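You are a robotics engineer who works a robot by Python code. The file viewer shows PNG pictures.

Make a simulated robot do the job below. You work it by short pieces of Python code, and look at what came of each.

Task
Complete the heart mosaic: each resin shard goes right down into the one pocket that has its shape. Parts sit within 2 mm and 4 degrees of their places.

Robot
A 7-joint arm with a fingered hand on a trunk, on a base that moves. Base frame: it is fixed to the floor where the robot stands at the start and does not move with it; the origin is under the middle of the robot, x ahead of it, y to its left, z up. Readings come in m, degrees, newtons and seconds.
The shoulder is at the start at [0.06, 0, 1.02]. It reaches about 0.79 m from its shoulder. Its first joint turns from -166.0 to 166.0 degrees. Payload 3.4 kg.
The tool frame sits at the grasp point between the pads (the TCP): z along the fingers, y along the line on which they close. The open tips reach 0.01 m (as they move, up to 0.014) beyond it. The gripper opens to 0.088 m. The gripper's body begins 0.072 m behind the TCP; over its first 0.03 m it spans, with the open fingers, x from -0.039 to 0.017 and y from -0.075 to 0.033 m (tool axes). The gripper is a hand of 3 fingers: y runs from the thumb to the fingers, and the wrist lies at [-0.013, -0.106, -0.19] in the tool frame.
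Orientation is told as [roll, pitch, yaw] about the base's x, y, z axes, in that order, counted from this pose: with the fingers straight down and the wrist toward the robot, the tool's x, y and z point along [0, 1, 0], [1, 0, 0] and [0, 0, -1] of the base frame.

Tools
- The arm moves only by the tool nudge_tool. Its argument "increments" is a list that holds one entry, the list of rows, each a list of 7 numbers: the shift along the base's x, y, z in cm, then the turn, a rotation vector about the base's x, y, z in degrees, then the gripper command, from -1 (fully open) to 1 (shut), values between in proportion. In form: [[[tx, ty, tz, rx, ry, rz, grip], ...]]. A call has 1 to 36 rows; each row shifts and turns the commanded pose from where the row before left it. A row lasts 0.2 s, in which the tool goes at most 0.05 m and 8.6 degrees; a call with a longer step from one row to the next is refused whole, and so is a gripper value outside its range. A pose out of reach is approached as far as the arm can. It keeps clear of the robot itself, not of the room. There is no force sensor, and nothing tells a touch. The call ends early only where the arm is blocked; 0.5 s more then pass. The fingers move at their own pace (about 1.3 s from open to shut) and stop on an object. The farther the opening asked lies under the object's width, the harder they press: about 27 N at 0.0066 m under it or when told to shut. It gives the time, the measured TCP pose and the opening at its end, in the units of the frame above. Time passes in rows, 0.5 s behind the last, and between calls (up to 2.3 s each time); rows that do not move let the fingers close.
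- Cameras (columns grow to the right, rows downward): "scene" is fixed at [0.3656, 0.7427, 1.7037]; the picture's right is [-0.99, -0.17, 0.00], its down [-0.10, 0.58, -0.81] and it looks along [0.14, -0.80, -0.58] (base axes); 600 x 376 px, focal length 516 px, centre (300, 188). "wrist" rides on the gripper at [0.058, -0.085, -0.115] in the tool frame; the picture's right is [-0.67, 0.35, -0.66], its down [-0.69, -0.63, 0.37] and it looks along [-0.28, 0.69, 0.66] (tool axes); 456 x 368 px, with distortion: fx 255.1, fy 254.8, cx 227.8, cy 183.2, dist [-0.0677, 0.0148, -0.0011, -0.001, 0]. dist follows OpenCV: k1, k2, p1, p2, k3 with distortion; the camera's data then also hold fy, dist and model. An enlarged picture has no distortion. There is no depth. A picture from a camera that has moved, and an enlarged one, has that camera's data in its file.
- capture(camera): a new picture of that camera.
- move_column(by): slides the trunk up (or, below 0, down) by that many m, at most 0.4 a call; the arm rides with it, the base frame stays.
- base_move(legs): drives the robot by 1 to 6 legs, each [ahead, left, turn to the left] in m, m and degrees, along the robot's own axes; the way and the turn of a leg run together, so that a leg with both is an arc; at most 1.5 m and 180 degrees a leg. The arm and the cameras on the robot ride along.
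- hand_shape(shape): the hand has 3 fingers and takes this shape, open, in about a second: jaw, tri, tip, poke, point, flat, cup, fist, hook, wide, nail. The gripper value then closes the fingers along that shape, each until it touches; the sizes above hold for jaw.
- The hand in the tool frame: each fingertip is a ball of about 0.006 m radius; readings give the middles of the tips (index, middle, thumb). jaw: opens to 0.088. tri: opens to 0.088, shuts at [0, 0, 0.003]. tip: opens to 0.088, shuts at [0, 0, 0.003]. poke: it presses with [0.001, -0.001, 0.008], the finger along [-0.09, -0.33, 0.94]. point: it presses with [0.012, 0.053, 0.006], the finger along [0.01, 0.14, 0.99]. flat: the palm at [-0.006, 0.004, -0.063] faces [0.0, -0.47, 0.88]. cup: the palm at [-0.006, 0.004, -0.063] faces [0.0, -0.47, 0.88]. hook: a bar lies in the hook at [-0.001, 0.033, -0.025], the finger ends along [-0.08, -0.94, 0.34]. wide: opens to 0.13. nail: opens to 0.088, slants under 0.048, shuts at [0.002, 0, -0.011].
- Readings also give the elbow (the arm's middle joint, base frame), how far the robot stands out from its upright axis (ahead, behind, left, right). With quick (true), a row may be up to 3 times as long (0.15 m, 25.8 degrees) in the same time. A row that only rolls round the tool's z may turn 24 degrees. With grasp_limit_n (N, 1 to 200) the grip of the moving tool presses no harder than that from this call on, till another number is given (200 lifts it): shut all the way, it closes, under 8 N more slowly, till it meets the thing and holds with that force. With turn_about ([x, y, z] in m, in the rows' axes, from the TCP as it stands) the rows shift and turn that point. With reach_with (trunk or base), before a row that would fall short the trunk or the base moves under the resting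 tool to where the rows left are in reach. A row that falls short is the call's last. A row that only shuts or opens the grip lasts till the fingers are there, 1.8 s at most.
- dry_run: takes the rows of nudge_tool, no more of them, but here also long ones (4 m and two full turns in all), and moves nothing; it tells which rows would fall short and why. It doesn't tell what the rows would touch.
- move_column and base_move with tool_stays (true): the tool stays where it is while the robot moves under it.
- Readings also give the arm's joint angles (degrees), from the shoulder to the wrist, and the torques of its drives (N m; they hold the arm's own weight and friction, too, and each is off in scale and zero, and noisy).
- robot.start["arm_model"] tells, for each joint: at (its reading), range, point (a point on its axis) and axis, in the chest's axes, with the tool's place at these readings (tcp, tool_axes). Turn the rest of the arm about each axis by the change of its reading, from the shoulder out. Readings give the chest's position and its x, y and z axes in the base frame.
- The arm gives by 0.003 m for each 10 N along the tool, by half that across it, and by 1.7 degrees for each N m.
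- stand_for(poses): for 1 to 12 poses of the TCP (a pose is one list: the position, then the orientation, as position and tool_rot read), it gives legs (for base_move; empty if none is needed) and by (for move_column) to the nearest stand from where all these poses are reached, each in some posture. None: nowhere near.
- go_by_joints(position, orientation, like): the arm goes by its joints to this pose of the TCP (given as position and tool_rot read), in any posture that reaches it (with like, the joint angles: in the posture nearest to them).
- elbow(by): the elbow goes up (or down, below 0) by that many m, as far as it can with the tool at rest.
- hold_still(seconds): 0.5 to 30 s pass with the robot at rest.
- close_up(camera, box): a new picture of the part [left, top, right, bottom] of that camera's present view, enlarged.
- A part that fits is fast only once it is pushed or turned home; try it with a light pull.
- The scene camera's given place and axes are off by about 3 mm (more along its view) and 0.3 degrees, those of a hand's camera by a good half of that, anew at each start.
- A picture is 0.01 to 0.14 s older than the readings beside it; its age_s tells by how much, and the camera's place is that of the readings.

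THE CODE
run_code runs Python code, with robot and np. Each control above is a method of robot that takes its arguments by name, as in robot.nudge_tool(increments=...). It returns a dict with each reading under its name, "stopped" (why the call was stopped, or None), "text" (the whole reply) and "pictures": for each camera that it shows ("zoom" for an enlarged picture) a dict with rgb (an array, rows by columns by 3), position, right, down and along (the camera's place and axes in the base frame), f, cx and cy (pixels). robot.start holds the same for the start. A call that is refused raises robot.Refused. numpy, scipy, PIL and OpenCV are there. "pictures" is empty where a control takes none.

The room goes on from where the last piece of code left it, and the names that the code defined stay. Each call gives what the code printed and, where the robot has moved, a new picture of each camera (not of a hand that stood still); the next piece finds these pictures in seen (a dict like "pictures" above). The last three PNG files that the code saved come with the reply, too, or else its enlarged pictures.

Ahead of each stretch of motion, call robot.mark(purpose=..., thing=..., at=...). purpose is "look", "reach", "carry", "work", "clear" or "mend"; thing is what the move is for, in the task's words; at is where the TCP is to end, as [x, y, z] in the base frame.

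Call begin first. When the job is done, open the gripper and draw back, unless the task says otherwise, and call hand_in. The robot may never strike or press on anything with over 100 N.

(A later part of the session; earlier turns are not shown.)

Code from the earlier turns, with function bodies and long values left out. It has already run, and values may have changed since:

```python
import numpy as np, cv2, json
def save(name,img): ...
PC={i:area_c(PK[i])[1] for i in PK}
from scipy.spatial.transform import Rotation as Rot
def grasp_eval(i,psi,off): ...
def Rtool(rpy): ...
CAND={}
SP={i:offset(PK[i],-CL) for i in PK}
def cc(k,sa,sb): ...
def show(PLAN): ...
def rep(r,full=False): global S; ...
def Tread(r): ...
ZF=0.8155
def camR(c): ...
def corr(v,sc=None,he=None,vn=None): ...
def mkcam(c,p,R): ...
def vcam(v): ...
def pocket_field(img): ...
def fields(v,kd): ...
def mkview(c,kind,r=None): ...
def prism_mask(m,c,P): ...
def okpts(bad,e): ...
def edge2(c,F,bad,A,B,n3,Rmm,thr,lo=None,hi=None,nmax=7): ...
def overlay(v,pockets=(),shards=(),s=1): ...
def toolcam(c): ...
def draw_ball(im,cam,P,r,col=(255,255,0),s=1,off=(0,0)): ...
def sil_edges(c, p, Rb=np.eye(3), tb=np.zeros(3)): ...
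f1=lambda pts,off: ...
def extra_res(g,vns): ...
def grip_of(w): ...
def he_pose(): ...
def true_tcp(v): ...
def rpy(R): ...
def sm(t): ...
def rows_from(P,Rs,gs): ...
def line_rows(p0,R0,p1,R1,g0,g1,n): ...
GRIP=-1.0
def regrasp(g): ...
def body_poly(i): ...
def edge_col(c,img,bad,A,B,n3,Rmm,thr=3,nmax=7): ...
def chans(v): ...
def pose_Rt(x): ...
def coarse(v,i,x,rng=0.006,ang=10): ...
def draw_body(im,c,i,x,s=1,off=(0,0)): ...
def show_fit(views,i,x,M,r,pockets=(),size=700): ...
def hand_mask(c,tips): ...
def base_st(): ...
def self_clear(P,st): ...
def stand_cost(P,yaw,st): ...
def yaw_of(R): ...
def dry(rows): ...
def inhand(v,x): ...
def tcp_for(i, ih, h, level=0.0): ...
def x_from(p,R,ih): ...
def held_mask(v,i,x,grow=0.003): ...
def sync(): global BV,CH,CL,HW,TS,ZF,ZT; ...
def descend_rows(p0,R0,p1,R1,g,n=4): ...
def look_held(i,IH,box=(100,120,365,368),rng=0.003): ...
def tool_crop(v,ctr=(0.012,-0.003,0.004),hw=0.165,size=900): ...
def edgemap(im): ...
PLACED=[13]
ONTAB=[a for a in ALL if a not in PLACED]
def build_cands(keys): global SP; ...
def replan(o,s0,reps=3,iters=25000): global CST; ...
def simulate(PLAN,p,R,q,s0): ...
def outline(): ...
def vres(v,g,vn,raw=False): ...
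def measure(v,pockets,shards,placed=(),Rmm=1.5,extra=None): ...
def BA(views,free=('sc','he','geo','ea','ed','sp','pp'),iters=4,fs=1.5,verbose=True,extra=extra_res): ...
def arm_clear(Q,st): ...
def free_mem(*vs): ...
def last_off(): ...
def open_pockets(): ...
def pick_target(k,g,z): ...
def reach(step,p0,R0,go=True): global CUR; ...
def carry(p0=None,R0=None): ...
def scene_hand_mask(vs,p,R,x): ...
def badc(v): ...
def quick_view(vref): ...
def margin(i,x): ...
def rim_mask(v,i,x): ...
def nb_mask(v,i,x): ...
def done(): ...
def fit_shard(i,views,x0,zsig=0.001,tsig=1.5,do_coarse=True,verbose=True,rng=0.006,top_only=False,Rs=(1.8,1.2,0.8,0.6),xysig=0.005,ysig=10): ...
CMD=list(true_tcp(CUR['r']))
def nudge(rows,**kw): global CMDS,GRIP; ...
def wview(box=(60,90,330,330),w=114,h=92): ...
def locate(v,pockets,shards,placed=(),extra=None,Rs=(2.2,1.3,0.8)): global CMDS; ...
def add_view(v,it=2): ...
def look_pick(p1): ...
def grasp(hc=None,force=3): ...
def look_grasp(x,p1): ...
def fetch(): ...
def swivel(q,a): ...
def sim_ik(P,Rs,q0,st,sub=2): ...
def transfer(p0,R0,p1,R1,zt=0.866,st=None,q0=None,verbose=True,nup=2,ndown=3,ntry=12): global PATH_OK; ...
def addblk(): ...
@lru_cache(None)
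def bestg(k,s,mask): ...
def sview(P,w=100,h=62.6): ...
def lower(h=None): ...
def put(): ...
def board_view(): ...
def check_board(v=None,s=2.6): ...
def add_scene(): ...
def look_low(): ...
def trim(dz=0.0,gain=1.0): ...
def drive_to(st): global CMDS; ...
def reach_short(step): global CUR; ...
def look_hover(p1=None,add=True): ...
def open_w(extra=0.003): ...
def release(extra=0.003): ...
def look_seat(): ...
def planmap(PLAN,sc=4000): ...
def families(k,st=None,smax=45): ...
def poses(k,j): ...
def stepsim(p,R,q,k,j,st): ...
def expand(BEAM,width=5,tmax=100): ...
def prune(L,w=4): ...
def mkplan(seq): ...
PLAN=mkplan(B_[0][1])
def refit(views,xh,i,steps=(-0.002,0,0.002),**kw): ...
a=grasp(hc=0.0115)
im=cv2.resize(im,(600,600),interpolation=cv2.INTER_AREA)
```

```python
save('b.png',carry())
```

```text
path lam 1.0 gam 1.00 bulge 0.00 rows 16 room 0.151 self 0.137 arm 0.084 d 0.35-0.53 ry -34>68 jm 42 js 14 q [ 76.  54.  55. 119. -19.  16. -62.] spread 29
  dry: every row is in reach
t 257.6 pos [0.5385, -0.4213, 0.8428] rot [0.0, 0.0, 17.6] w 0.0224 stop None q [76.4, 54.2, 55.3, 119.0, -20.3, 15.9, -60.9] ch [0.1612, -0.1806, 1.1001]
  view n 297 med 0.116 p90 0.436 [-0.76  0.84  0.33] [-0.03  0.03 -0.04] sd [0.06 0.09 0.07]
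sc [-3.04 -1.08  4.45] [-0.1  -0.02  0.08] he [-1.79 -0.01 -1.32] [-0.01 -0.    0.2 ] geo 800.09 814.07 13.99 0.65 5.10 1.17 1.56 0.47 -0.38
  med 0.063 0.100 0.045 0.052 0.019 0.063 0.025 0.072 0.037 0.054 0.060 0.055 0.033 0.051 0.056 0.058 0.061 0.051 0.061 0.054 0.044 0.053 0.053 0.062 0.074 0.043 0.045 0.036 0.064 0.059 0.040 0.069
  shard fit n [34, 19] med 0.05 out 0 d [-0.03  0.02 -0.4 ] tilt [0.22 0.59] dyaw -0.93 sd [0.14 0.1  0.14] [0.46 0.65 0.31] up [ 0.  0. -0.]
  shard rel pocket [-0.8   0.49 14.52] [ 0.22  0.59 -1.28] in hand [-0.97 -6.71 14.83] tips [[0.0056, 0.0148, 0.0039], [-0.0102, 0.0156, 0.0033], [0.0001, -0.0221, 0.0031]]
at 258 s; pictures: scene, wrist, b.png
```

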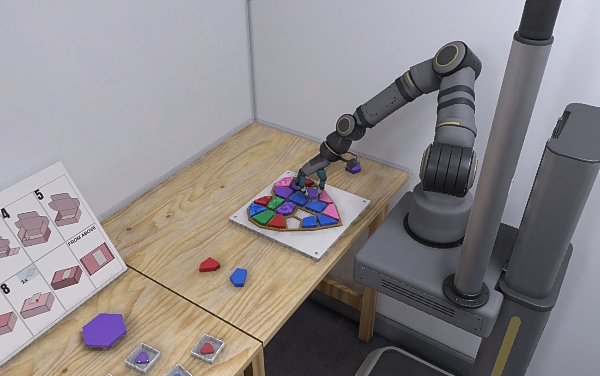

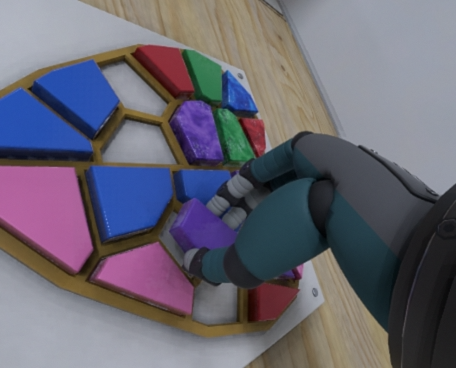

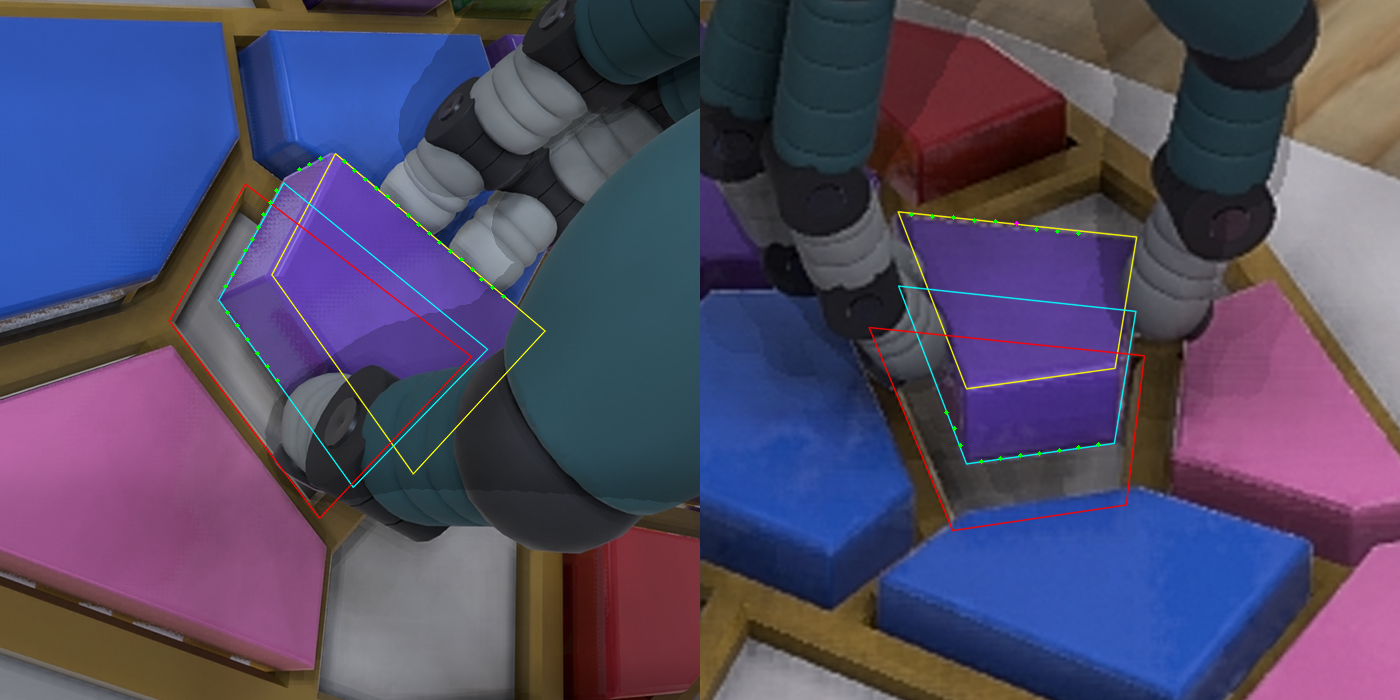

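```python
a=lower(0.0096); print(CUR['ok'],CUR['mg'],CUR['ih'][0])
if CUR['ok'] and CUR['mg']>0.0 and 0.0088<CUR['x'][2]-ZF<0.0107:
    b=release(0.0025); a=np.vstack([a,b])
save('c.png',cv2.resize(a,None,fx=0.8,fy=0.8,interpolation=cv2.INTER_AREA))
```

```text
lower to 9.6
t 258.5 pos [0.5399, -0.4219, 0.8391] rot [-0.2, -0.6, 19.1] w 0.0224 stop None q [76.6, 55.9, 55.4, 118.3, -21.0, 16.5, -62.3] ch [0.1612, -0.1806, 1.1001]
  view n 244 med 0.080 p90 0.338 [0.06 1.1  1.1 ] [-0.1   0.03 -0.03] sd [0.05 0.08 0.08]
  shard fit n [33, 20] med 0.08 out 2 d [ 0.14 -0.08 -0.17] tilt [0.77 0.06] dyaw 0.19 sd [0.13 0.1  0.13] [0.44 0.62 0.35] up [0.1 0.1 0.1]
  shard rel pocket [ 0.56  1.1  10.63] [0.77 0.06 0.28] margin -0.41 tips [[0.0056, 0.0148, 0.0039], [-0.0102, 0.0156, 0.0033], [0.0001, -0.0221, 0.0031]]
True -0.000412733293181089 [-0.00108713 -0.00660484  0.01500546]
at 259 s; pictures: scene, wrist, c.png
```

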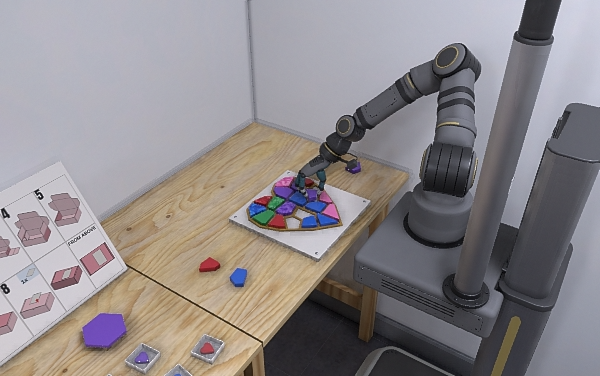

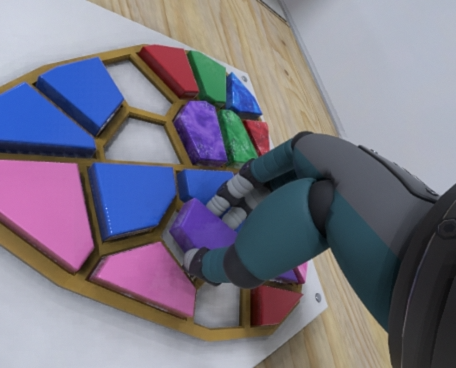

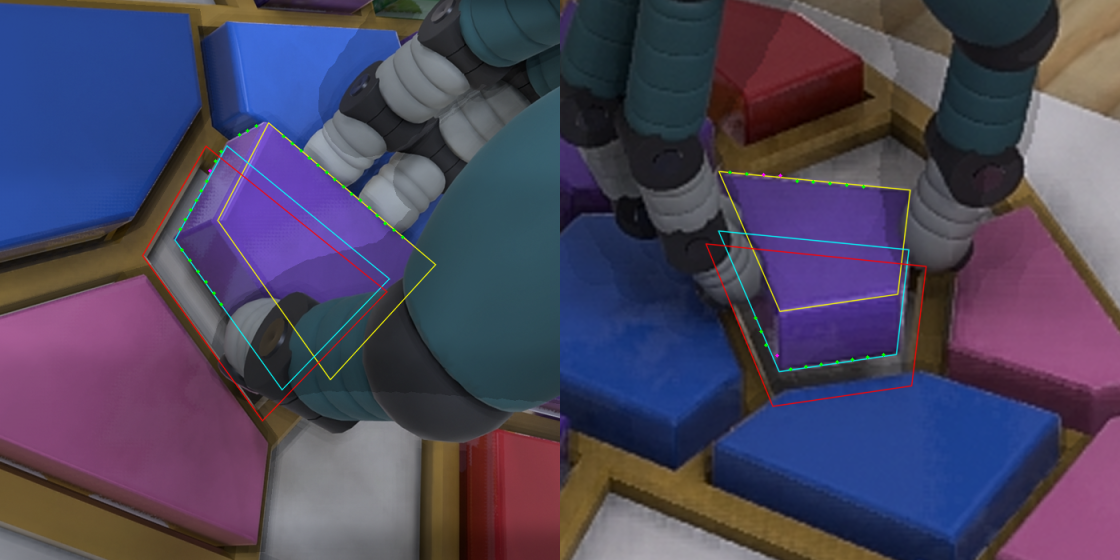

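```python
a=trim(-0.001,0.9)
if CUR['ok'] and CUR['mg']>-0.00005 and 0.0086<CUR['x'][2]-ZF<0.011:
    b=release(0.0025); a=np.vstack([a,b])
save('c.png',cv2.resize(a,None,fx=0.8,fy=0.8,interpolation=cv2.INTER_AREA))
```

```text
t 259.3 pos [0.5379, -0.4224, 0.837] rot [-0.2, -0.6, 19.1] w 0.0224 stop None q [76.5, 56.3, 55.2, 118.0, -21.2, 16.5, -62.6] ch [0.1612, -0.1806, 1.1001]
  view n 236 med 0.088 p90 0.341 [ 0.43 -0.08 -0.75] [-0.15 -0.02 -0.09] sd [0.05 0.09 0.09]
  shard fit n [34, 20] med 0.04 out 2 d [ 0.13  0.05 -0.18] tilt [ 1.06 -0.05] dyaw 0.34 sd [0.12 0.09 0.11] [0.4  0.58 0.32] up [0. 0. 0.]
  shard rel pocket [ 0.66 -0.29  8.57] [ 1.06 -0.05  0.65] margin -0.12 tips [[0.0056, 0.0148, 0.0039], [-0.0102, 0.0156, 0.0033], [0.0001, -0.0221, 0.0031]]
at 259 s; pictures: scene, wrist, c.png
```

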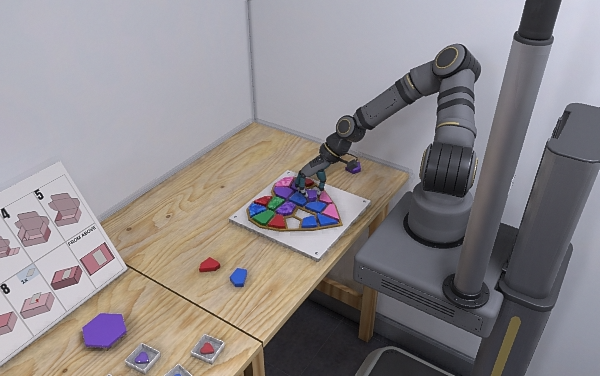

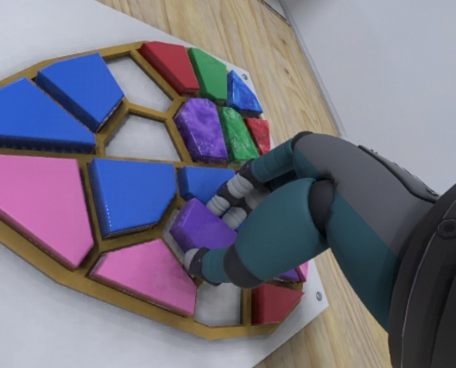

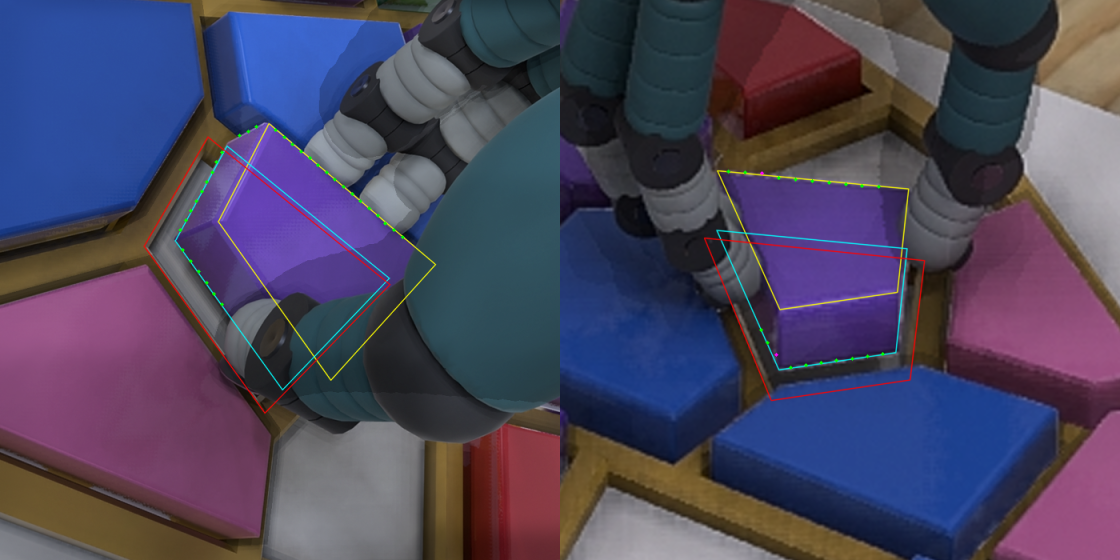

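```python
a=trim(0.0009,0.7)
if CUR['ok'] and CUR['mg']>-0.0003 and 0.0088<CUR['x'][2]-ZF<0.011:
    b=release(0.0022); a=np.vstack([a,b])
save('c.png',cv2.resize(a,None,fx=0.8,fy=0.8,interpolation=cv2.INTER_AREA))
```

```text
t 260.1 pos [0.5376, -0.4226, 0.8375] rot [-0.1, -0.7, 18.6] w 0.0224 stop None q [76.6, 56.0, 55.1, 118.2, -21.0, 16.1, -62.3] ch [0.1612, -0.1806, 1.1001]
  view n 239 med 0.092 p90 0.370 [ 0.12 -0.35 -0.83] [-0.13  0.01 -0.02] sd [0.05 0.09 0.09]
  shard fit n [34, 18] med 0.04 out 3 d [ 0.1  -0.03 -0.1 ] tilt [ 0.94 -0.25] dyaw -0.12 sd [0.14 0.09 0.14] [0.45 0.61 0.34] up [0.1 0.1 0. ]
  shard rel pocket [ 0.42 -0.79  8.47] [ 0.94 -0.25  0.04] margin -0.14 tips [[0.0056, 0.0148, 0.0039], [-0.0102, 0.0156, 0.0033], [0.0001, -0.0221, 0.0031]]
at 260 s; pictures: scene, wrist, c.png
```

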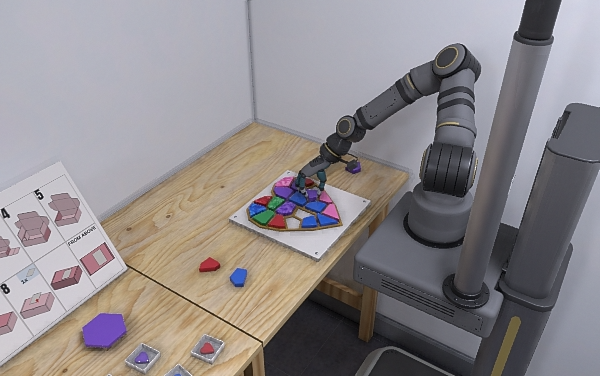

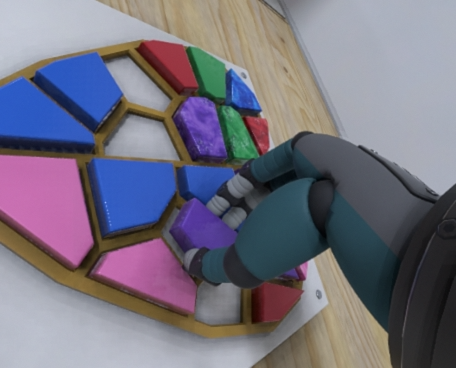

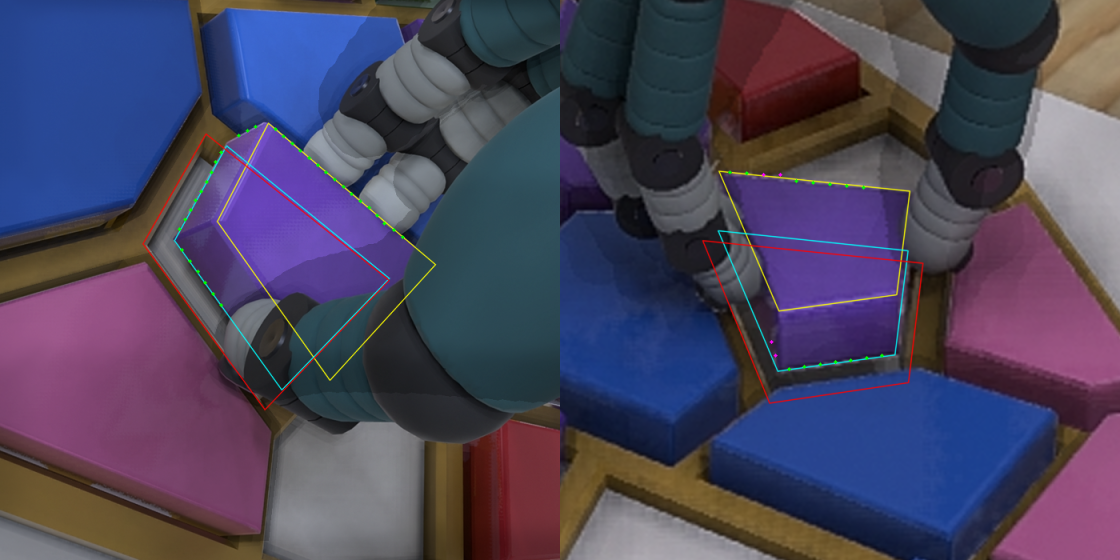

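```python
print(CUR['ih'][0]); b=release(0.0022); save('c.png',b)
```

```text
[-0.00113421 -0.00638798  0.01529013]
  open to 0.0362 (width 0.0301)
t 261.5 pos [0.5379, -0.4239, 0.8379] rot [-0.1, -0.6, 18.6] w 0.0369 stop None q [76.7, 55.9, 55.1, 118.3, -21.0, 16.2, -62.3] ch [0.1612, -0.1806, 1.1001]
  tips [[0.0049, 0.0241, 0.0039], [-0.0098, 0.0241, 0.0023], [-0.0001, -0.0258, 0.0028]]
  view n 231 med 0.080 p90 0.280 [-0.35  0.43  0.29] [-0.15  0.   -0.04] sd [0.05 0.09 0.09]
  shard fit n [14, 1] med 0.35 out 7 d [ 1.47 -1.42  0.32] tilt [ 0.02 -0.13] dyaw -1.12 sd [0.38 0.26 0.28] [0.49 0.5  0.91] up [-1.6]
  seat [ 1.47 -1.42  0.62] [ 0.02 -0.13 -1.12] margin -1.25 False
at 262 s; pictures: scene, wrist, c.png
```

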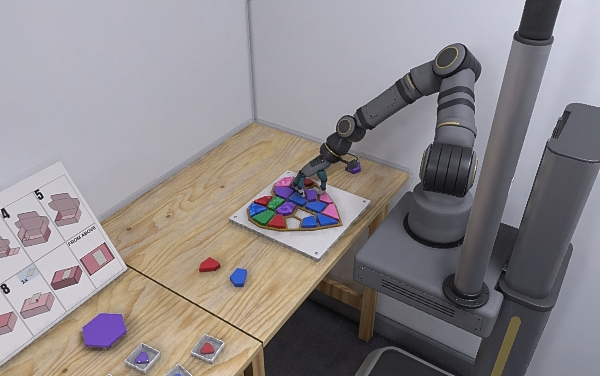

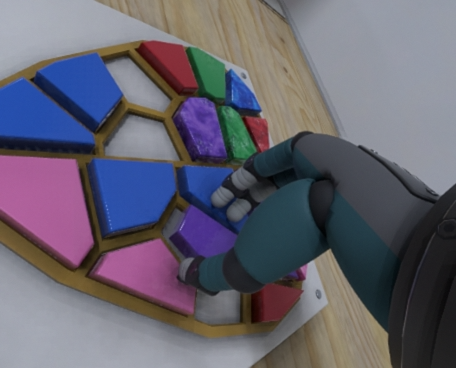

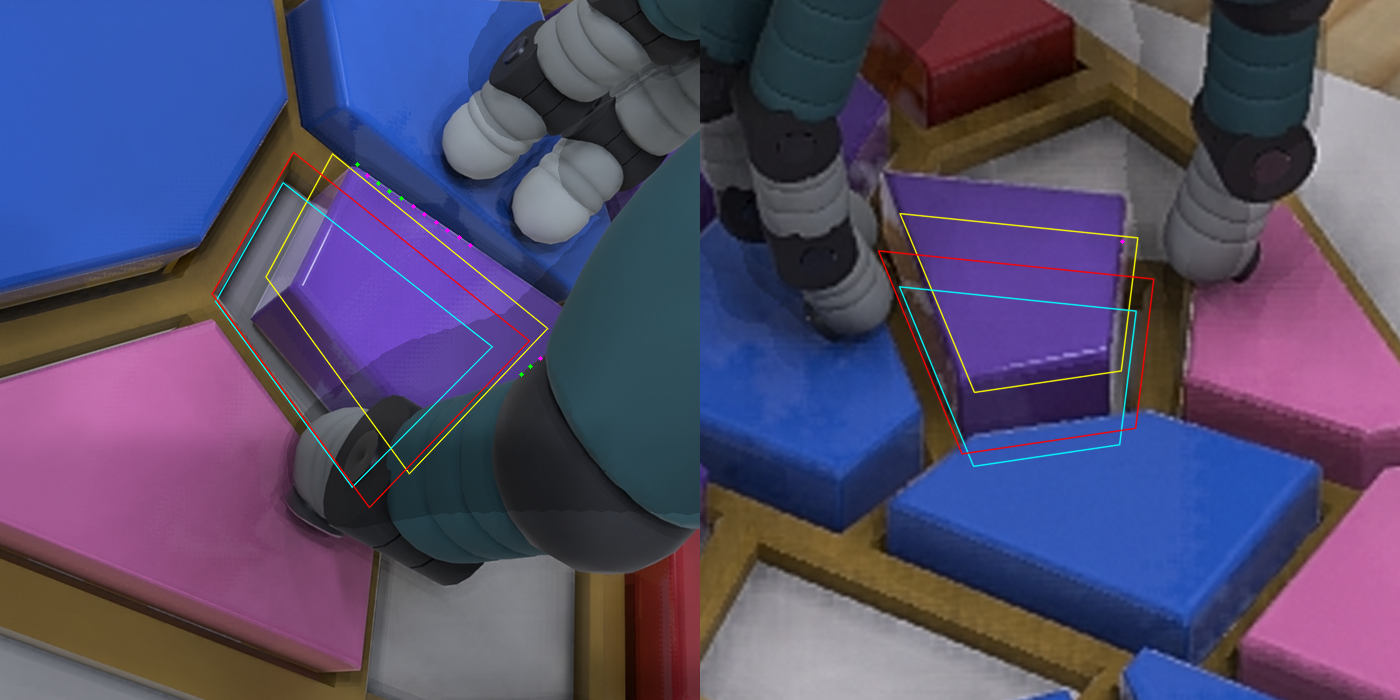

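```python
i=6; v=wview(box=(60,60,365,368),w=76,h=61.3); x0=np.r_[PC[i]+[0.002,-0.003],ZF+0.003,0,0,0]
locate(v,[a for a in open_pockets() if a!=i],ONTAB,PLACED,extra=held_mask(v,i,x0,0.006)); vs=sview(x0[:3]); vs['bad']|=scene_hand_mask(vs,*true_tcp(v),x0)
print(((SP[i]-PC[i])*1e3).round(1), PC[i])
best=[]
for dx,dy in ((0.002,-0.003),(0.001,-0.004),(0.003,-0.004),(0.003,-0.002)):
  for tx,ty in ((0,0),(-6,-3),(-9,-5),(6,3)):
    x1=np.r_[PC[i]+[dx,dy],ZF+0.003,np.radians([tx,ty]),0]
    x,sd,M,r=fit_shard(i,[v,vs],x1,zsig=0.002,tsig=6,rng=0.002,top_only=True,xysig=0.003,ysig=5,verbose=False); best.append((np.sum(np.exp(-(np.array(r)/0.2)**2)),x,sd,M,r))
best.sort(key=lambda t:-t[0])
for b in best[:6]: print(round(b[0],1),len(b[4]),((b[1][:3]-np.r_[PC[i],ZF])*1e3).round(2),np.degrees(b[1][3:]).round(1))
_,x,sd,M,r=best[0]; save('a.png',show_fit([v,vs],i,x,M,r,[i],size=900))
```

```text
view n 229 med 0.080 p90 0.275 [-0.08  0.35 -0.09] [-0.15  0.01 -0.04] sd [0.05 0.09 0.09]
[[-12.5  16.4]
 [-10.5 -15.7]
 [ 25.3 -15.8]
 [  7.8  25.1]] [ 0.5323163  -0.42543676]
32.9 39 [ 2.72 -5.02  3.41] [-7.3 -1.2  0.5]
27.6 38 [ 2.26 -4.69  3.89] [-2.7 -3.1  3.1]
25.3 31 [ 2.68 -4.97  3.42] [-8.1 -0.7  0.1]
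25.3 31 [ 2.61 -4.91  3.47] [-7.8 -0.9  0.3]
25.2 31 [ 2.57 -4.9   3.51] [-7.1 -1.3  0.7]
25.2 31 [ 1.87 -4.37  4.18] [-1.6 -3.3  3.7]
at 262 s; pictures: a.png
```

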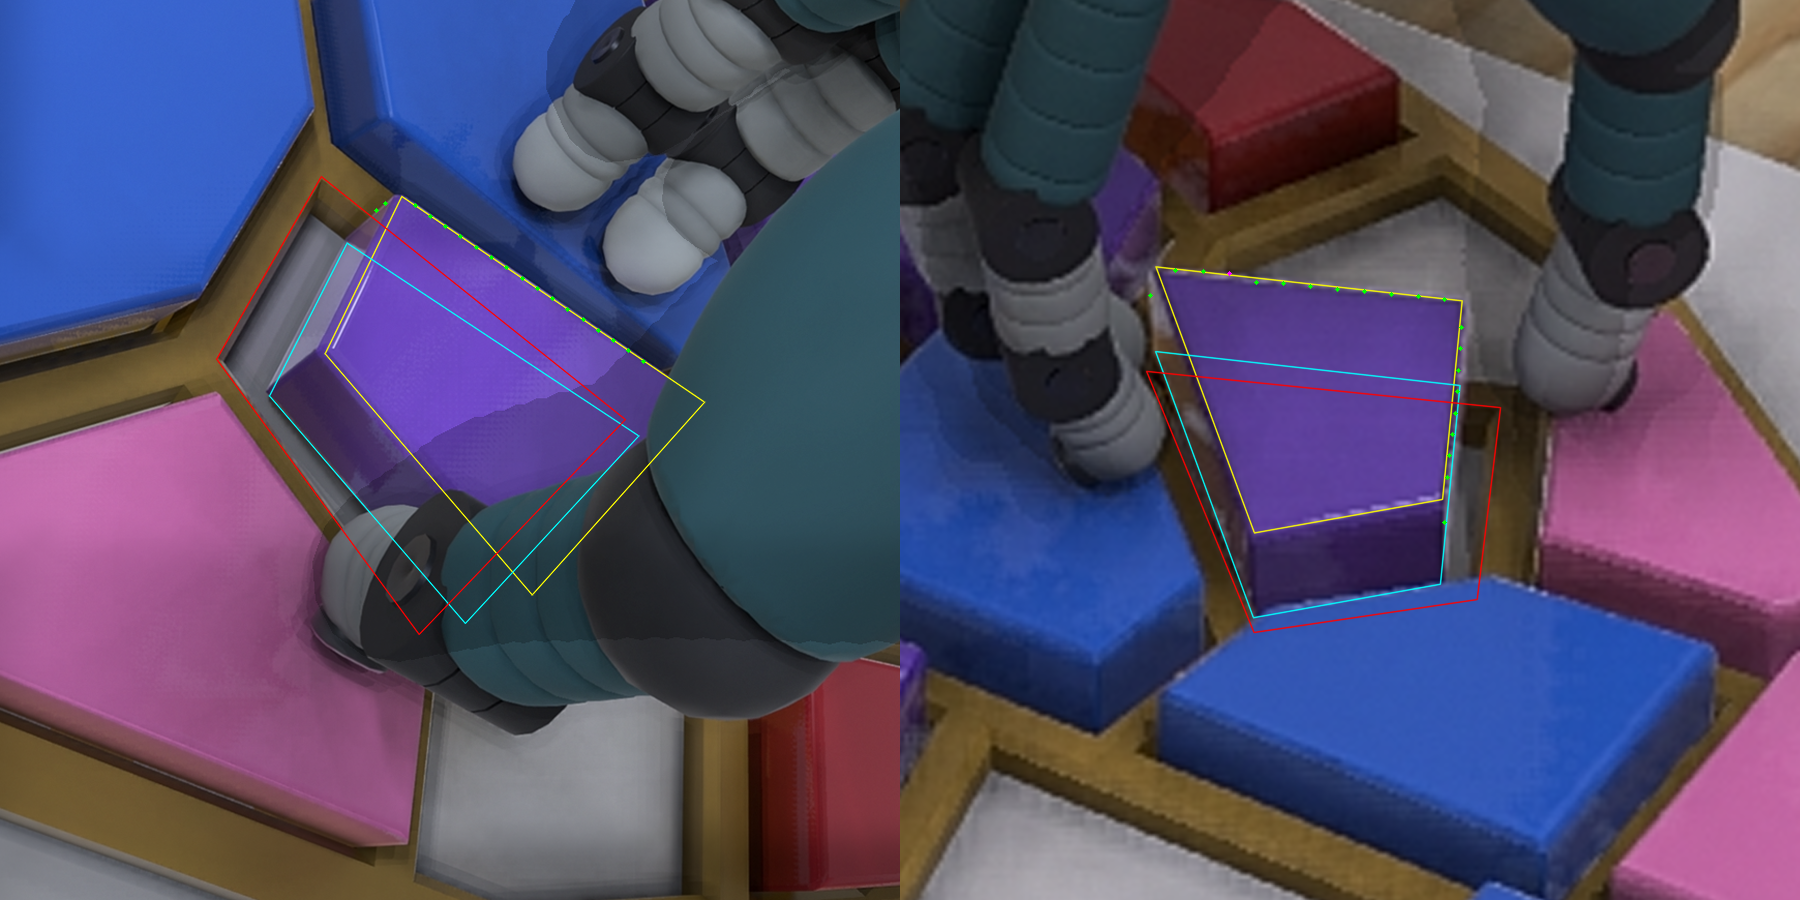

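```python
p0,R0=true_tcp(v); CMD[0]=p0.copy(); CMD[1]=R0.copy()
yw=np.degrees(yaw_of(R0)); Rn=Rtool([0,0,yw]); th=np.array(S['fingertips'][2]); fi=np.array(S['fingertips'][0])
R1=max((Rot.from_rotvec(Rn[:,0]*np.radians(a)).as_matrix()@Rn for a in (2,-2)),key=lambda R:(R@fi)[2])
def tcp_th(dx,dy,z): return np.r_[PC[6]+np.array([dx,dy])/1e3,ZF+z/1e3]-R1@th
print('thumb now',((p0+R0@th-np.r_[PC[6],ZF])*1e3).round(1))
pa=tcp_th(13.2,-30,21.5); pe=tcp_th(10.0,-19.0,21.5)
P=[p0,p0+[0,0,0.004],p0+[0,0,0.010]+(pa-p0)*[0.12,0.12,0],p0+[0,0,0.012]+(pa-p0)*[0.5,0.5,0],p0+[0,0,0.010]+(pa-p0)*[0.88,0.88,0],pa+[0,0,0.004],pa,pa+(pe-pa)*0.15,pa+(pe-pa)*0.35,pa+(pe-pa)*0.55,pa+(pe-pa)*0.72,pa+(pe-pa)*0.87,pe]
rv=Rot.from_matrix(R1@R0.T).as_rotvec(); Rs=[Rot.from_rotvec(rv*min(1,max(0,(n-1)/4))).as_matrix()@R0 for n in range(len(P))]
print('index at end',((pe+R1@fi-np.r_[PC[6],ZF])*1e3).round(1))
rows=rows_from(P,Rs,[GRIP]*len(P)); assert dry(rows)
robot.mark(purpose='mend',thing='violet shard',at=[float(a) for a in pe]); nudge(rows); print(S['fingertips'])
save('c.png',look_seat())
```

```text
thumb now [-18.7  -5.9  21.3]
index at end [55.7  1.7 22.1]
  dry: every row is in reach
t 264.2 pos [0.5655, -0.4372, 0.8396] rot [-0.2, -1.5, 18.6] w 0.0365 stop None q [72.3, 59.0, 54.7, 111.1, -20.7, 18.5, -62.0] ch [0.1612, -0.1806, 1.1001]
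[[0.0049, 0.0241, 0.0039], [-0.0092, 0.0239, 0.0027], [0.0005, -0.025, 0.0022]]
  view n 243 med 0.101 p90 0.387 [-0.16 -0.77 -0.09] [-0.01  0.07 -0.04] sd [0.06 0.1  0.07]
  shard fit n [34, 13] med 0.02 out 3 d [ 0.63  0.33 -0.17] tilt [ 0.04 -0.17] dyaw 0.24 sd [0.12 0.09 0.14] [0.39 0.39 0.19] up [ 0.1 -0.7]
  seat [0.63 0.33 0.13] [ 0.04 -0.17  0.24] margin -0.16 True
at 264 s; pictures: scene, wrist, c.png
```

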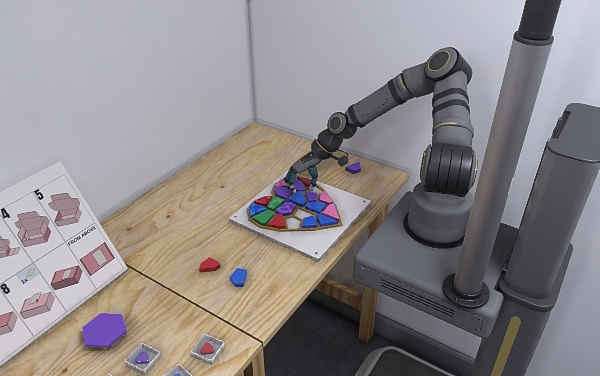

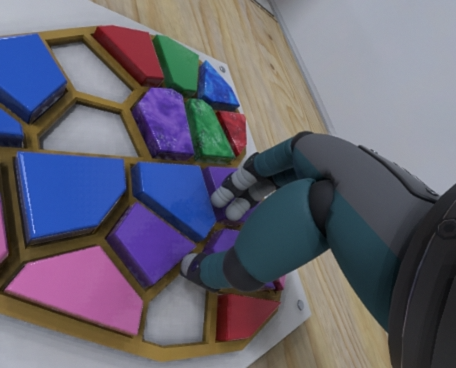

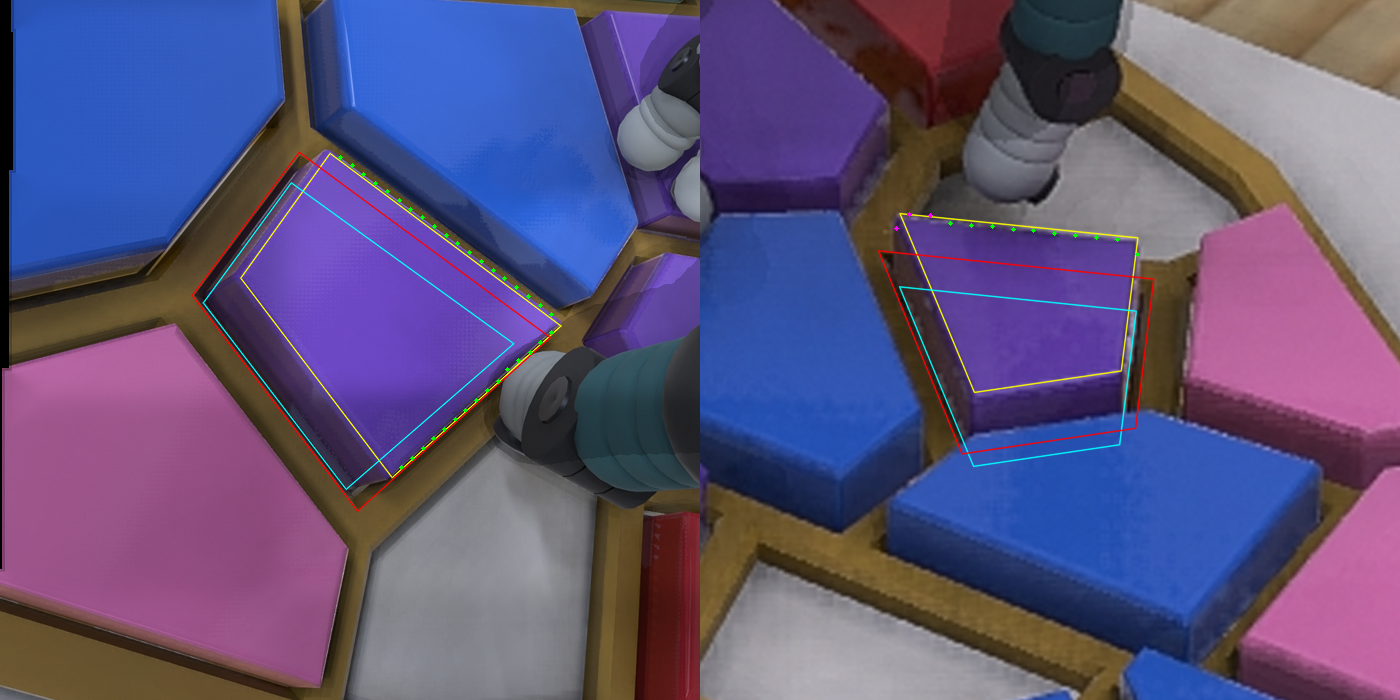

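```python
done()
C_=CAND['B6']
for j,g in enumerate(C_['g']):
    if tuple(g['edge'])==(1,1,4): print(j,'psi %.0f off %.0f'%(np.degrees(g['psi']),g['off']*1e3),np.round(g['ang']),np.round(np.array(g['cm'])*1e3,1),'s %.0f'%g['s'],np.round(np.array(g['y'])*1e3,1),[b for b in range(20) if g['blk']>>b&1])
g=C_['g'][377]
for d in (-0.003,-0.002,-0.001,0,0.001,0.002,0.003):
    h=grasp_eval(16,g['psi'],g['off']+d); print(d,np.round(h['ang']),np.round(np.array(h['cm'])*1e3,1),np.round(np.array(h['y'])*1e3,1))
```

```text
376 psi 261 off -1 [19. 19. 21.] [5.7 5.8 3.6] s 32 [ 27.4  22.3 -32.4] [17]
377 psi 261 off 0 [19. 19. 21.] [6.8 4.7 4.6] s 29 [ 27.1  22.  -32. ] [17]
378 psi 261 off 1 [19. 19. 21.] [7.8 3.6 5.7] s 33 [ 26.7  21.6 -31.6] [17]
379 psi 264 off -2 [22. 22. 18.] [3.  8.1 4.3] s 36 [ 28.7  22.7 -32. ] [17]
380 psi 264 off -1 [22. 22. 18.] [4.1 7.  5.3] s 32 [ 28.3  22.3 -31.7] [17]
381 psi 264 off 0 [22. 22. 18.] [5.2 5.9 6.4] s 30 [ 27.9  21.9 -31.4] [17]
382 psi 264 off 1 [22. 22. 18.] [6.3 4.9 7.4] s 32 [ 27.5  21.5 -31.1] [17]
383 psi 264 off 2 [22. 22. 18.] [7.4 3.8 8.5] s 36 [ 27.1  21.1 -30.7] [17]
384 psi 267 off 0 [25. 25. 15.] [3.6 7.2 8.1] s 39 [ 28.8  21.9 -30.9] [17]
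385 psi 267 off 1 [25. 25. 15.] [4.7 6.1 9.1] s 36 [ 28.3  21.5 -30.6] [17]
386 psi 267 off 2 [25. 25. 15.] [ 5.8  5.  10.2] s 36 [ 27.9  21.  -30.4] [17]
387 psi 267 off 3 [25. 25. 15.] [ 6.9  3.9 11.2] s 40 [ 27.4  20.5 -30.1] [17]
388 psi 270 off 3 [28. 28. 12.] [ 5.3  5.1 12.8] s 40 [ 28.2  20.4 -29.9] [17]
-0.003 [19. 19. 21.] [3.6 7.9 1.6] [ 28.   22.9 -33.3]
-0.002 [19. 19. 21.] [4.7 6.8 2.6] [ 27.7  22.6 -32.9]
-0.001 [19. 19. 21.] [5.7 5.7 3.7] [ 27.3  22.2 -32.5]
0 [19. 19. 21.] [6.8 4.7 4.8] [ 27.   21.9 -32.1]
0.001 [19. 19. 21.] [7.9 3.6 5.9] [ 26.6  21.5 -31.7]
0.002 [19. 19. 21.] [8.9 2.6 6.9] [ 26.3  21.2 -31.4]
0.003 [19. 19. 21.] [10.   1.5  8. ] [ 25.9  20.8 -31. ]
at 264 s; pictures: none, as the robot has not moved
```

```python
PLAN=mkplan([('B6',380),('R3',156),('V3',149)]); show(PLAN); simulate(PLAN,*CMD,S['joint angles'],2)
print(); PL2=mkplan([('R3',156),('B6',380),('V3',149)]); simulate(PL2,*CMD,S['joint angles'],2)
print(); PL3=mkplan([('B6',380),('V3',149),('R3',156)]); simulate(PL3,*CMD,S['joint angles'],2)
```

```text
B6 16 stand 2 c 32 s 32 free [22. 22. 18.] w 48 off -1 [4. 7. 5.] pick 67 0.43 place -97 0.36
R3 3 stand 2 c 8 s 8 BLK [ 6.  6. -6.] w 39 off 0 [9. 5. 6.] pick -39 0.44 place -0 0.31
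V3 17 stand 2 c 4 s 4 BLK [-3. -3. -2.] w 34 off -1 [24. 15.  8.] pick 21 0.38 place -110 0.38
B6  path lam 0.0 gam 1.00 bulge 0.00 rows 15 room 0.158 self 0.160 arm 0.071 d 0.36-0.42 ry 67>67 jm 42 js 8 q [ 18.  67.  53.  98. -28.  24. -59.] spread 45
    path lam 0.0 gam 1.50 bulge 0.00 rows 26 room 0.245 self 0.118 arm 0.122 d 0.28-0.42 ry 67>-97 jm 21 js 24 q [-26.  37.  -2. 118. 125. -45. -37.] spread 43
R3  path lam 0.0 gam 1.00 bulge 0.00 rows 15 room 0.170 self 0.169 arm 0.173 d 0.35-0.44 ry -97>-39 jm 33 js 5 q [-34.  52.   5.  93.  99. -26. -70.] spread 14
    path lam 0.0 gam 1.00 bulge 0.00 rows 16 room 0.170 self 0.148 arm 0.176 d 0.30-0.44 ry -39>-0 jm 55 js 15 q [ 30.  33.  12. 129.  13. -19. -17.] spread 9
V3  path lam 0.0 gam 1.00 bulge 0.00 rows 11 room 0.042 self 0.145 arm 0.094 d 0.30-0.37 ry -0>21 jm 72 js 10 q [ 66.  45.  22. 112. -11.  -8. -18.] spread 24
    path lam 1.0 gam 1.00 bulge 0.00 rows 15 room 0.042 self 0.154 arm 0.090 d 0.31-0.37 ry 21>-110 jm 32 js 28 q [-77.  86. -74. 113.  55.  58.  74.] spread 118

R3  path lam 1.0 gam 1.00 bulge 0.00 rows 15 room 0.158 self 0.165 arm 0.071 d 0.34-0.44 ry 67>-39 jm 51 js 25 q [-76.  67. -50.  93.  59.  15.   5.] spread 95
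    path lam 0.0 gam 1.00 bulge 0.04 rows 16 room 0.170 self 0.148 arm 0.109 d 0.30-0.44 ry -39>-0 jm 32 js 17 q [ 28.  32.  10. 129.  11. -18. -14.] spread 133
B6  path lam 0.5 gam 1.00 bulge 0.00 rows 20 room 0.218 self 0.147 arm 0.163 d 0.30-0.42 ry -0>67 jm 43 js 6 q [ 21.  71.  57.  98. -38.  26. -52.] spread 22
    path lam 0.0 gam 1.50 bulge 0.00 rows 26 room 0.245 self 0.118 arm 0.067 d 0.28-0.42 ry 67>-97 jm 30 js 16 q [-37.  38. -14. 118. 134. -41. -42.] spread 102
V3  path lam 0.0 gam 1.00 bulge 0.09 rows 16 room 0.042 self 0.174 arm 0.158 d 0.35-0.38 ry -97>21 jm 24 js 15 q [   6.   55.  -44.  112.  121.   39. -112.] spread 8
    path lam 1.0 gam 0.65 bulge 0.04 rows 16 room 0.042 self 0.179 arm 0.155 d 0.35-0.37 ry 21>-110 jm 4 js 19 q [-34.  42. -20. 113. 150. -46. -44.] spread 24

B6  path lam 0.0 gam 1.00 bulge 0.00 rows 15 room 0.158 self 0.160 arm 0.071 d 0.36-0.42 ry 67>67 jm 42 js 8 q [ 18.  67.  53.  98. -28.  24. -59.] spread 45
    path lam 0.0 gam 1.50 bulge 0.00 rows 26 room 0.245 self 0.118 arm 0.122 d 0.28-0.42 ry 67>-97 jm 21 js 24 q [-26.  37.  -2. 118. 125. -45. -37.] spread 43
V3  path lam 0.5 gam 1.50 bulge 0.00 rows 15 room 0.042 self 0.140 arm 0.095 d 0.29-0.37 ry -97>21 jm 33 js 27 q [ 66.  45.  22. 112. -12.  -8. -16.] spread 9
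    path lam 1.0 gam 0.65 bulge 0.00 rows 16 room 0.042 self 0.154 arm 0.090 d 0.31-0.37 ry 21>-110 jm 34 js 26 q [-77.  84. -73. 113.  54.  57.  75.] spread 115
R3  path lam 0.0 gam 1.00 bulge 0.00 rows 18 room 0.170 self 0.180 arm 0.074 d 0.37-0.44 ry -110>-39 jm 20 js 8 q [-75.  66. -49.  93.  56.  15.   7.] spread 64
    path lam 0.0 gam 1.50 bulge 0.04 rows 16 room 0.170 self 0.148 arm 0.110 d 0.30-0.44 ry -39>-0 jm 32 js 19 q [ 27.  32.   9. 129.  10. -18. -13.] spread 136
at 264 s; pictures: none, as the robot has not moved
```

```python
im=reach(PLAN[0],*CMD); a=grasp(hc=0.0100); im=cv2.resize(im,(600,600),interpolation=cv2.INTER_AREA); save('a.png',np.hstack([im,a])); print(CUR['ok'])
```

```text
path lam 0.5 gam 1.00 bulge 0.00 rows 15 room 0.158 self 0.162 arm 0.070 d 0.36-0.42 ry 67>67 jm 44 js 8 q [ 19.  65.  55.  99. -27.  25. -58.] spread 44
  dry: every row is in reach
t 267.6 pos [0.664, -0.1002, 0.8321] rot [0.2, 0.1, 67.2] w 0.0664 stop None q [18.9, 64.8, 54.4, 98.7, -25.9, 25.8, -58.2] ch [0.1607, -0.1796, 1.0994]
  view n 48 med 0.046 p90 0.156 [-0.17  0.29  0.55] [-0.05  0.01 -0.05] sd [0.16 0.24 0.23]
  at [-0.42  0.4   0.6 ] own pts 26
  shard fit n [54] med 0.03 out 0 d [-0.1  -0.16  0.16] tilt [ 0. -0.] dyaw -0.14 sd [0.11 0.1  0.16] [0.06 0.06 0.22] up [0. 0. 0.]
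t 270.6 pos [0.665, -0.099, 0.8127] rot [-0.1, -0.1, 67.0] w 0.0411 stop None q [17.8, 67.7, 52.7, 97.5, -27.0, 23.6, -59.3] ch [0.1607, -0.1796, 1.0994]
  tips [[0.0047, 0.0273, 0.0041], [-0.0087, 0.0229, 0.0031], [-0.0002, -0.0284, 0.0032]] wd 0.0480
  view n 29 med 0.026 p90 0.112 [ 0.08 -0.1  -0.13] [-0.04  0.05 -0.01] sd [0.27 0.22 0.28]
  shard fit n [50] med 0.05 out 0 d [-0.46  1.5   0.55] tilt [ 0.07 -0.16] dyaw -0.18 sd [0.15 0.15 0.19] [0.28 0.25 0.3 ] up [0.1 0.1 0.1]
  tcp err [ 0.34  0.32 -0.18] in hand [ 0.22  2.08 12.44]
True
at 271 s; pictures: scene, wrist, a.png
```

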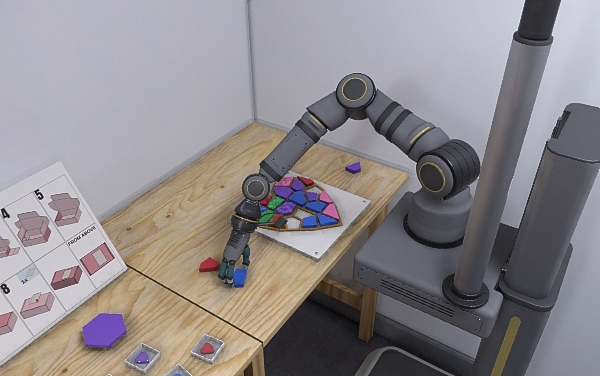

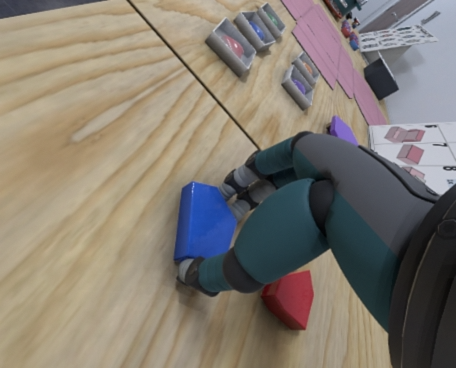

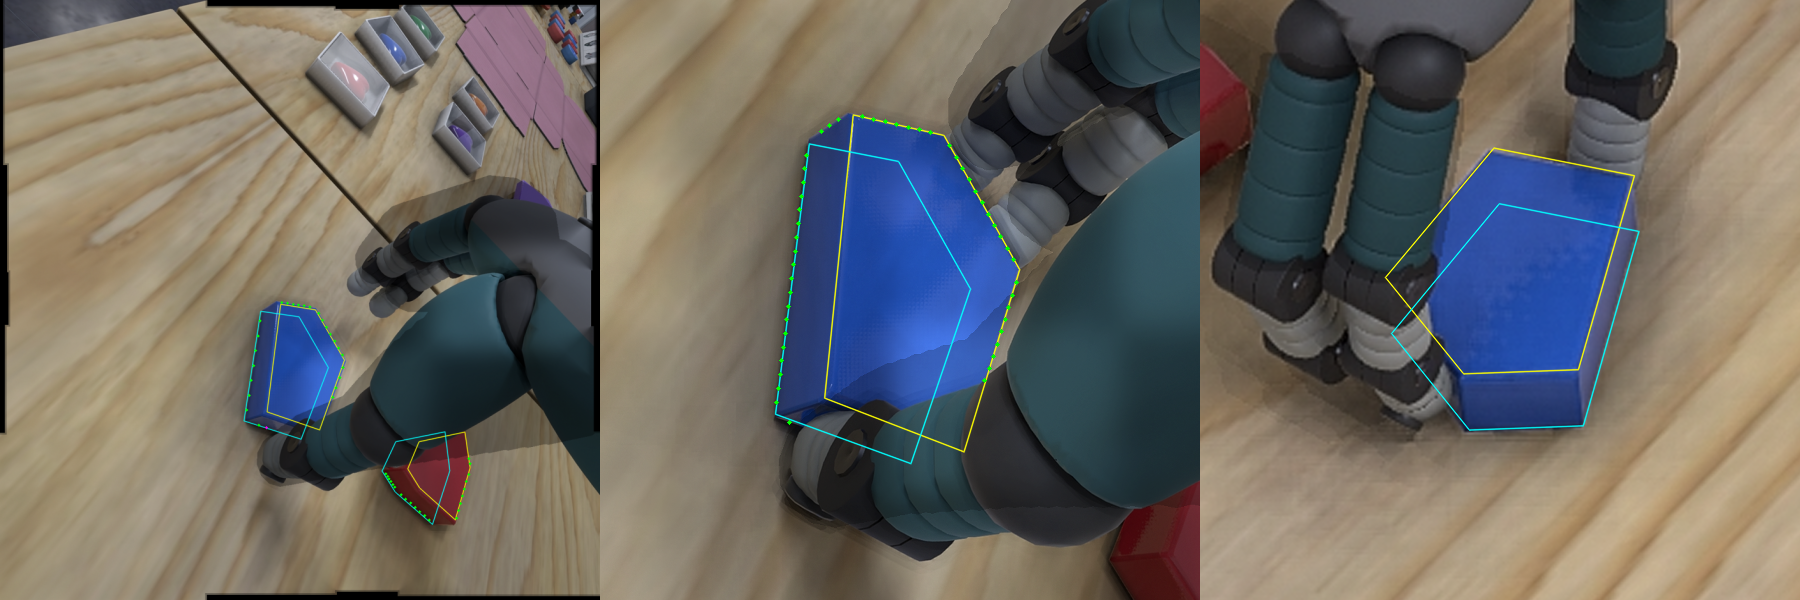

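```python
save('b.png',carry())
```

```text
path lam 0.0 gam 1.50 bulge 0.00 rows 26 room 0.244 self 0.120 arm 0.120 d 0.28-0.42 ry 67>-96 jm 20 js 26 q [-26.  36.  -2. 118. 126. -46. -38.] spread 44
  dry: every row is in reach
t 276.4 pos [0.5671, -0.3063, 0.8387] rot [0.2, -0.1, -95.7] w 0.0397 stop None q [-23.3, 35.8, 0.5, 118.1, 124.1, -46.6, -36.8] ch [0.1606, -0.1794, 1.0996]
  view n 235 med 0.111 p90 0.405 [-0.3  -1.25 -0.84] [0.01 0.04 0.01] sd [0.1  0.07 0.1 ]
sc [-3.25 -0.98  4.35] [-0.1  -0.02  0.09] he [-1.78  0.06 -1.28] [-0.02  0.    0.21] geo 800.06 814.05 14.01 0.66 5.09 1.17 1.57 0.48 -0.38
  med 0.060 0.097 0.044 0.052 0.019 0.061 0.026 0.073 0.037 0.054 0.061 0.055 0.033 0.052 0.057 0.059 0.056 0.049 0.060 0.052 0.045 0.054 0.052 0.062 0.070 0.042 0.046 0.036 0.064 0.058 0.042 0.069 0.095
  shard fit n [50, 14] med 0.06 out 5 d [0.66 0.2  0.32] tilt [0.1  0.75] dyaw 1.22 sd [0.14 0.23 0.23] [0.41 0.52 0.38] up [ 0.1  0.1  0.1 -1.1 -0.9 -0.1  0.4  0.6  0.5]
  shard rel pocket [ 0.77  0.76 11.32] [0.1  0.75 1.62] in hand [ 0.86  1.81 12.12] tips [[0.0051, 0.0267, 0.0036], [-0.0103, 0.0217, 0.0028], [-0.0002, -0.0284, 0.0032]]
at 276 s; pictures: scene, wrist, b.png
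```

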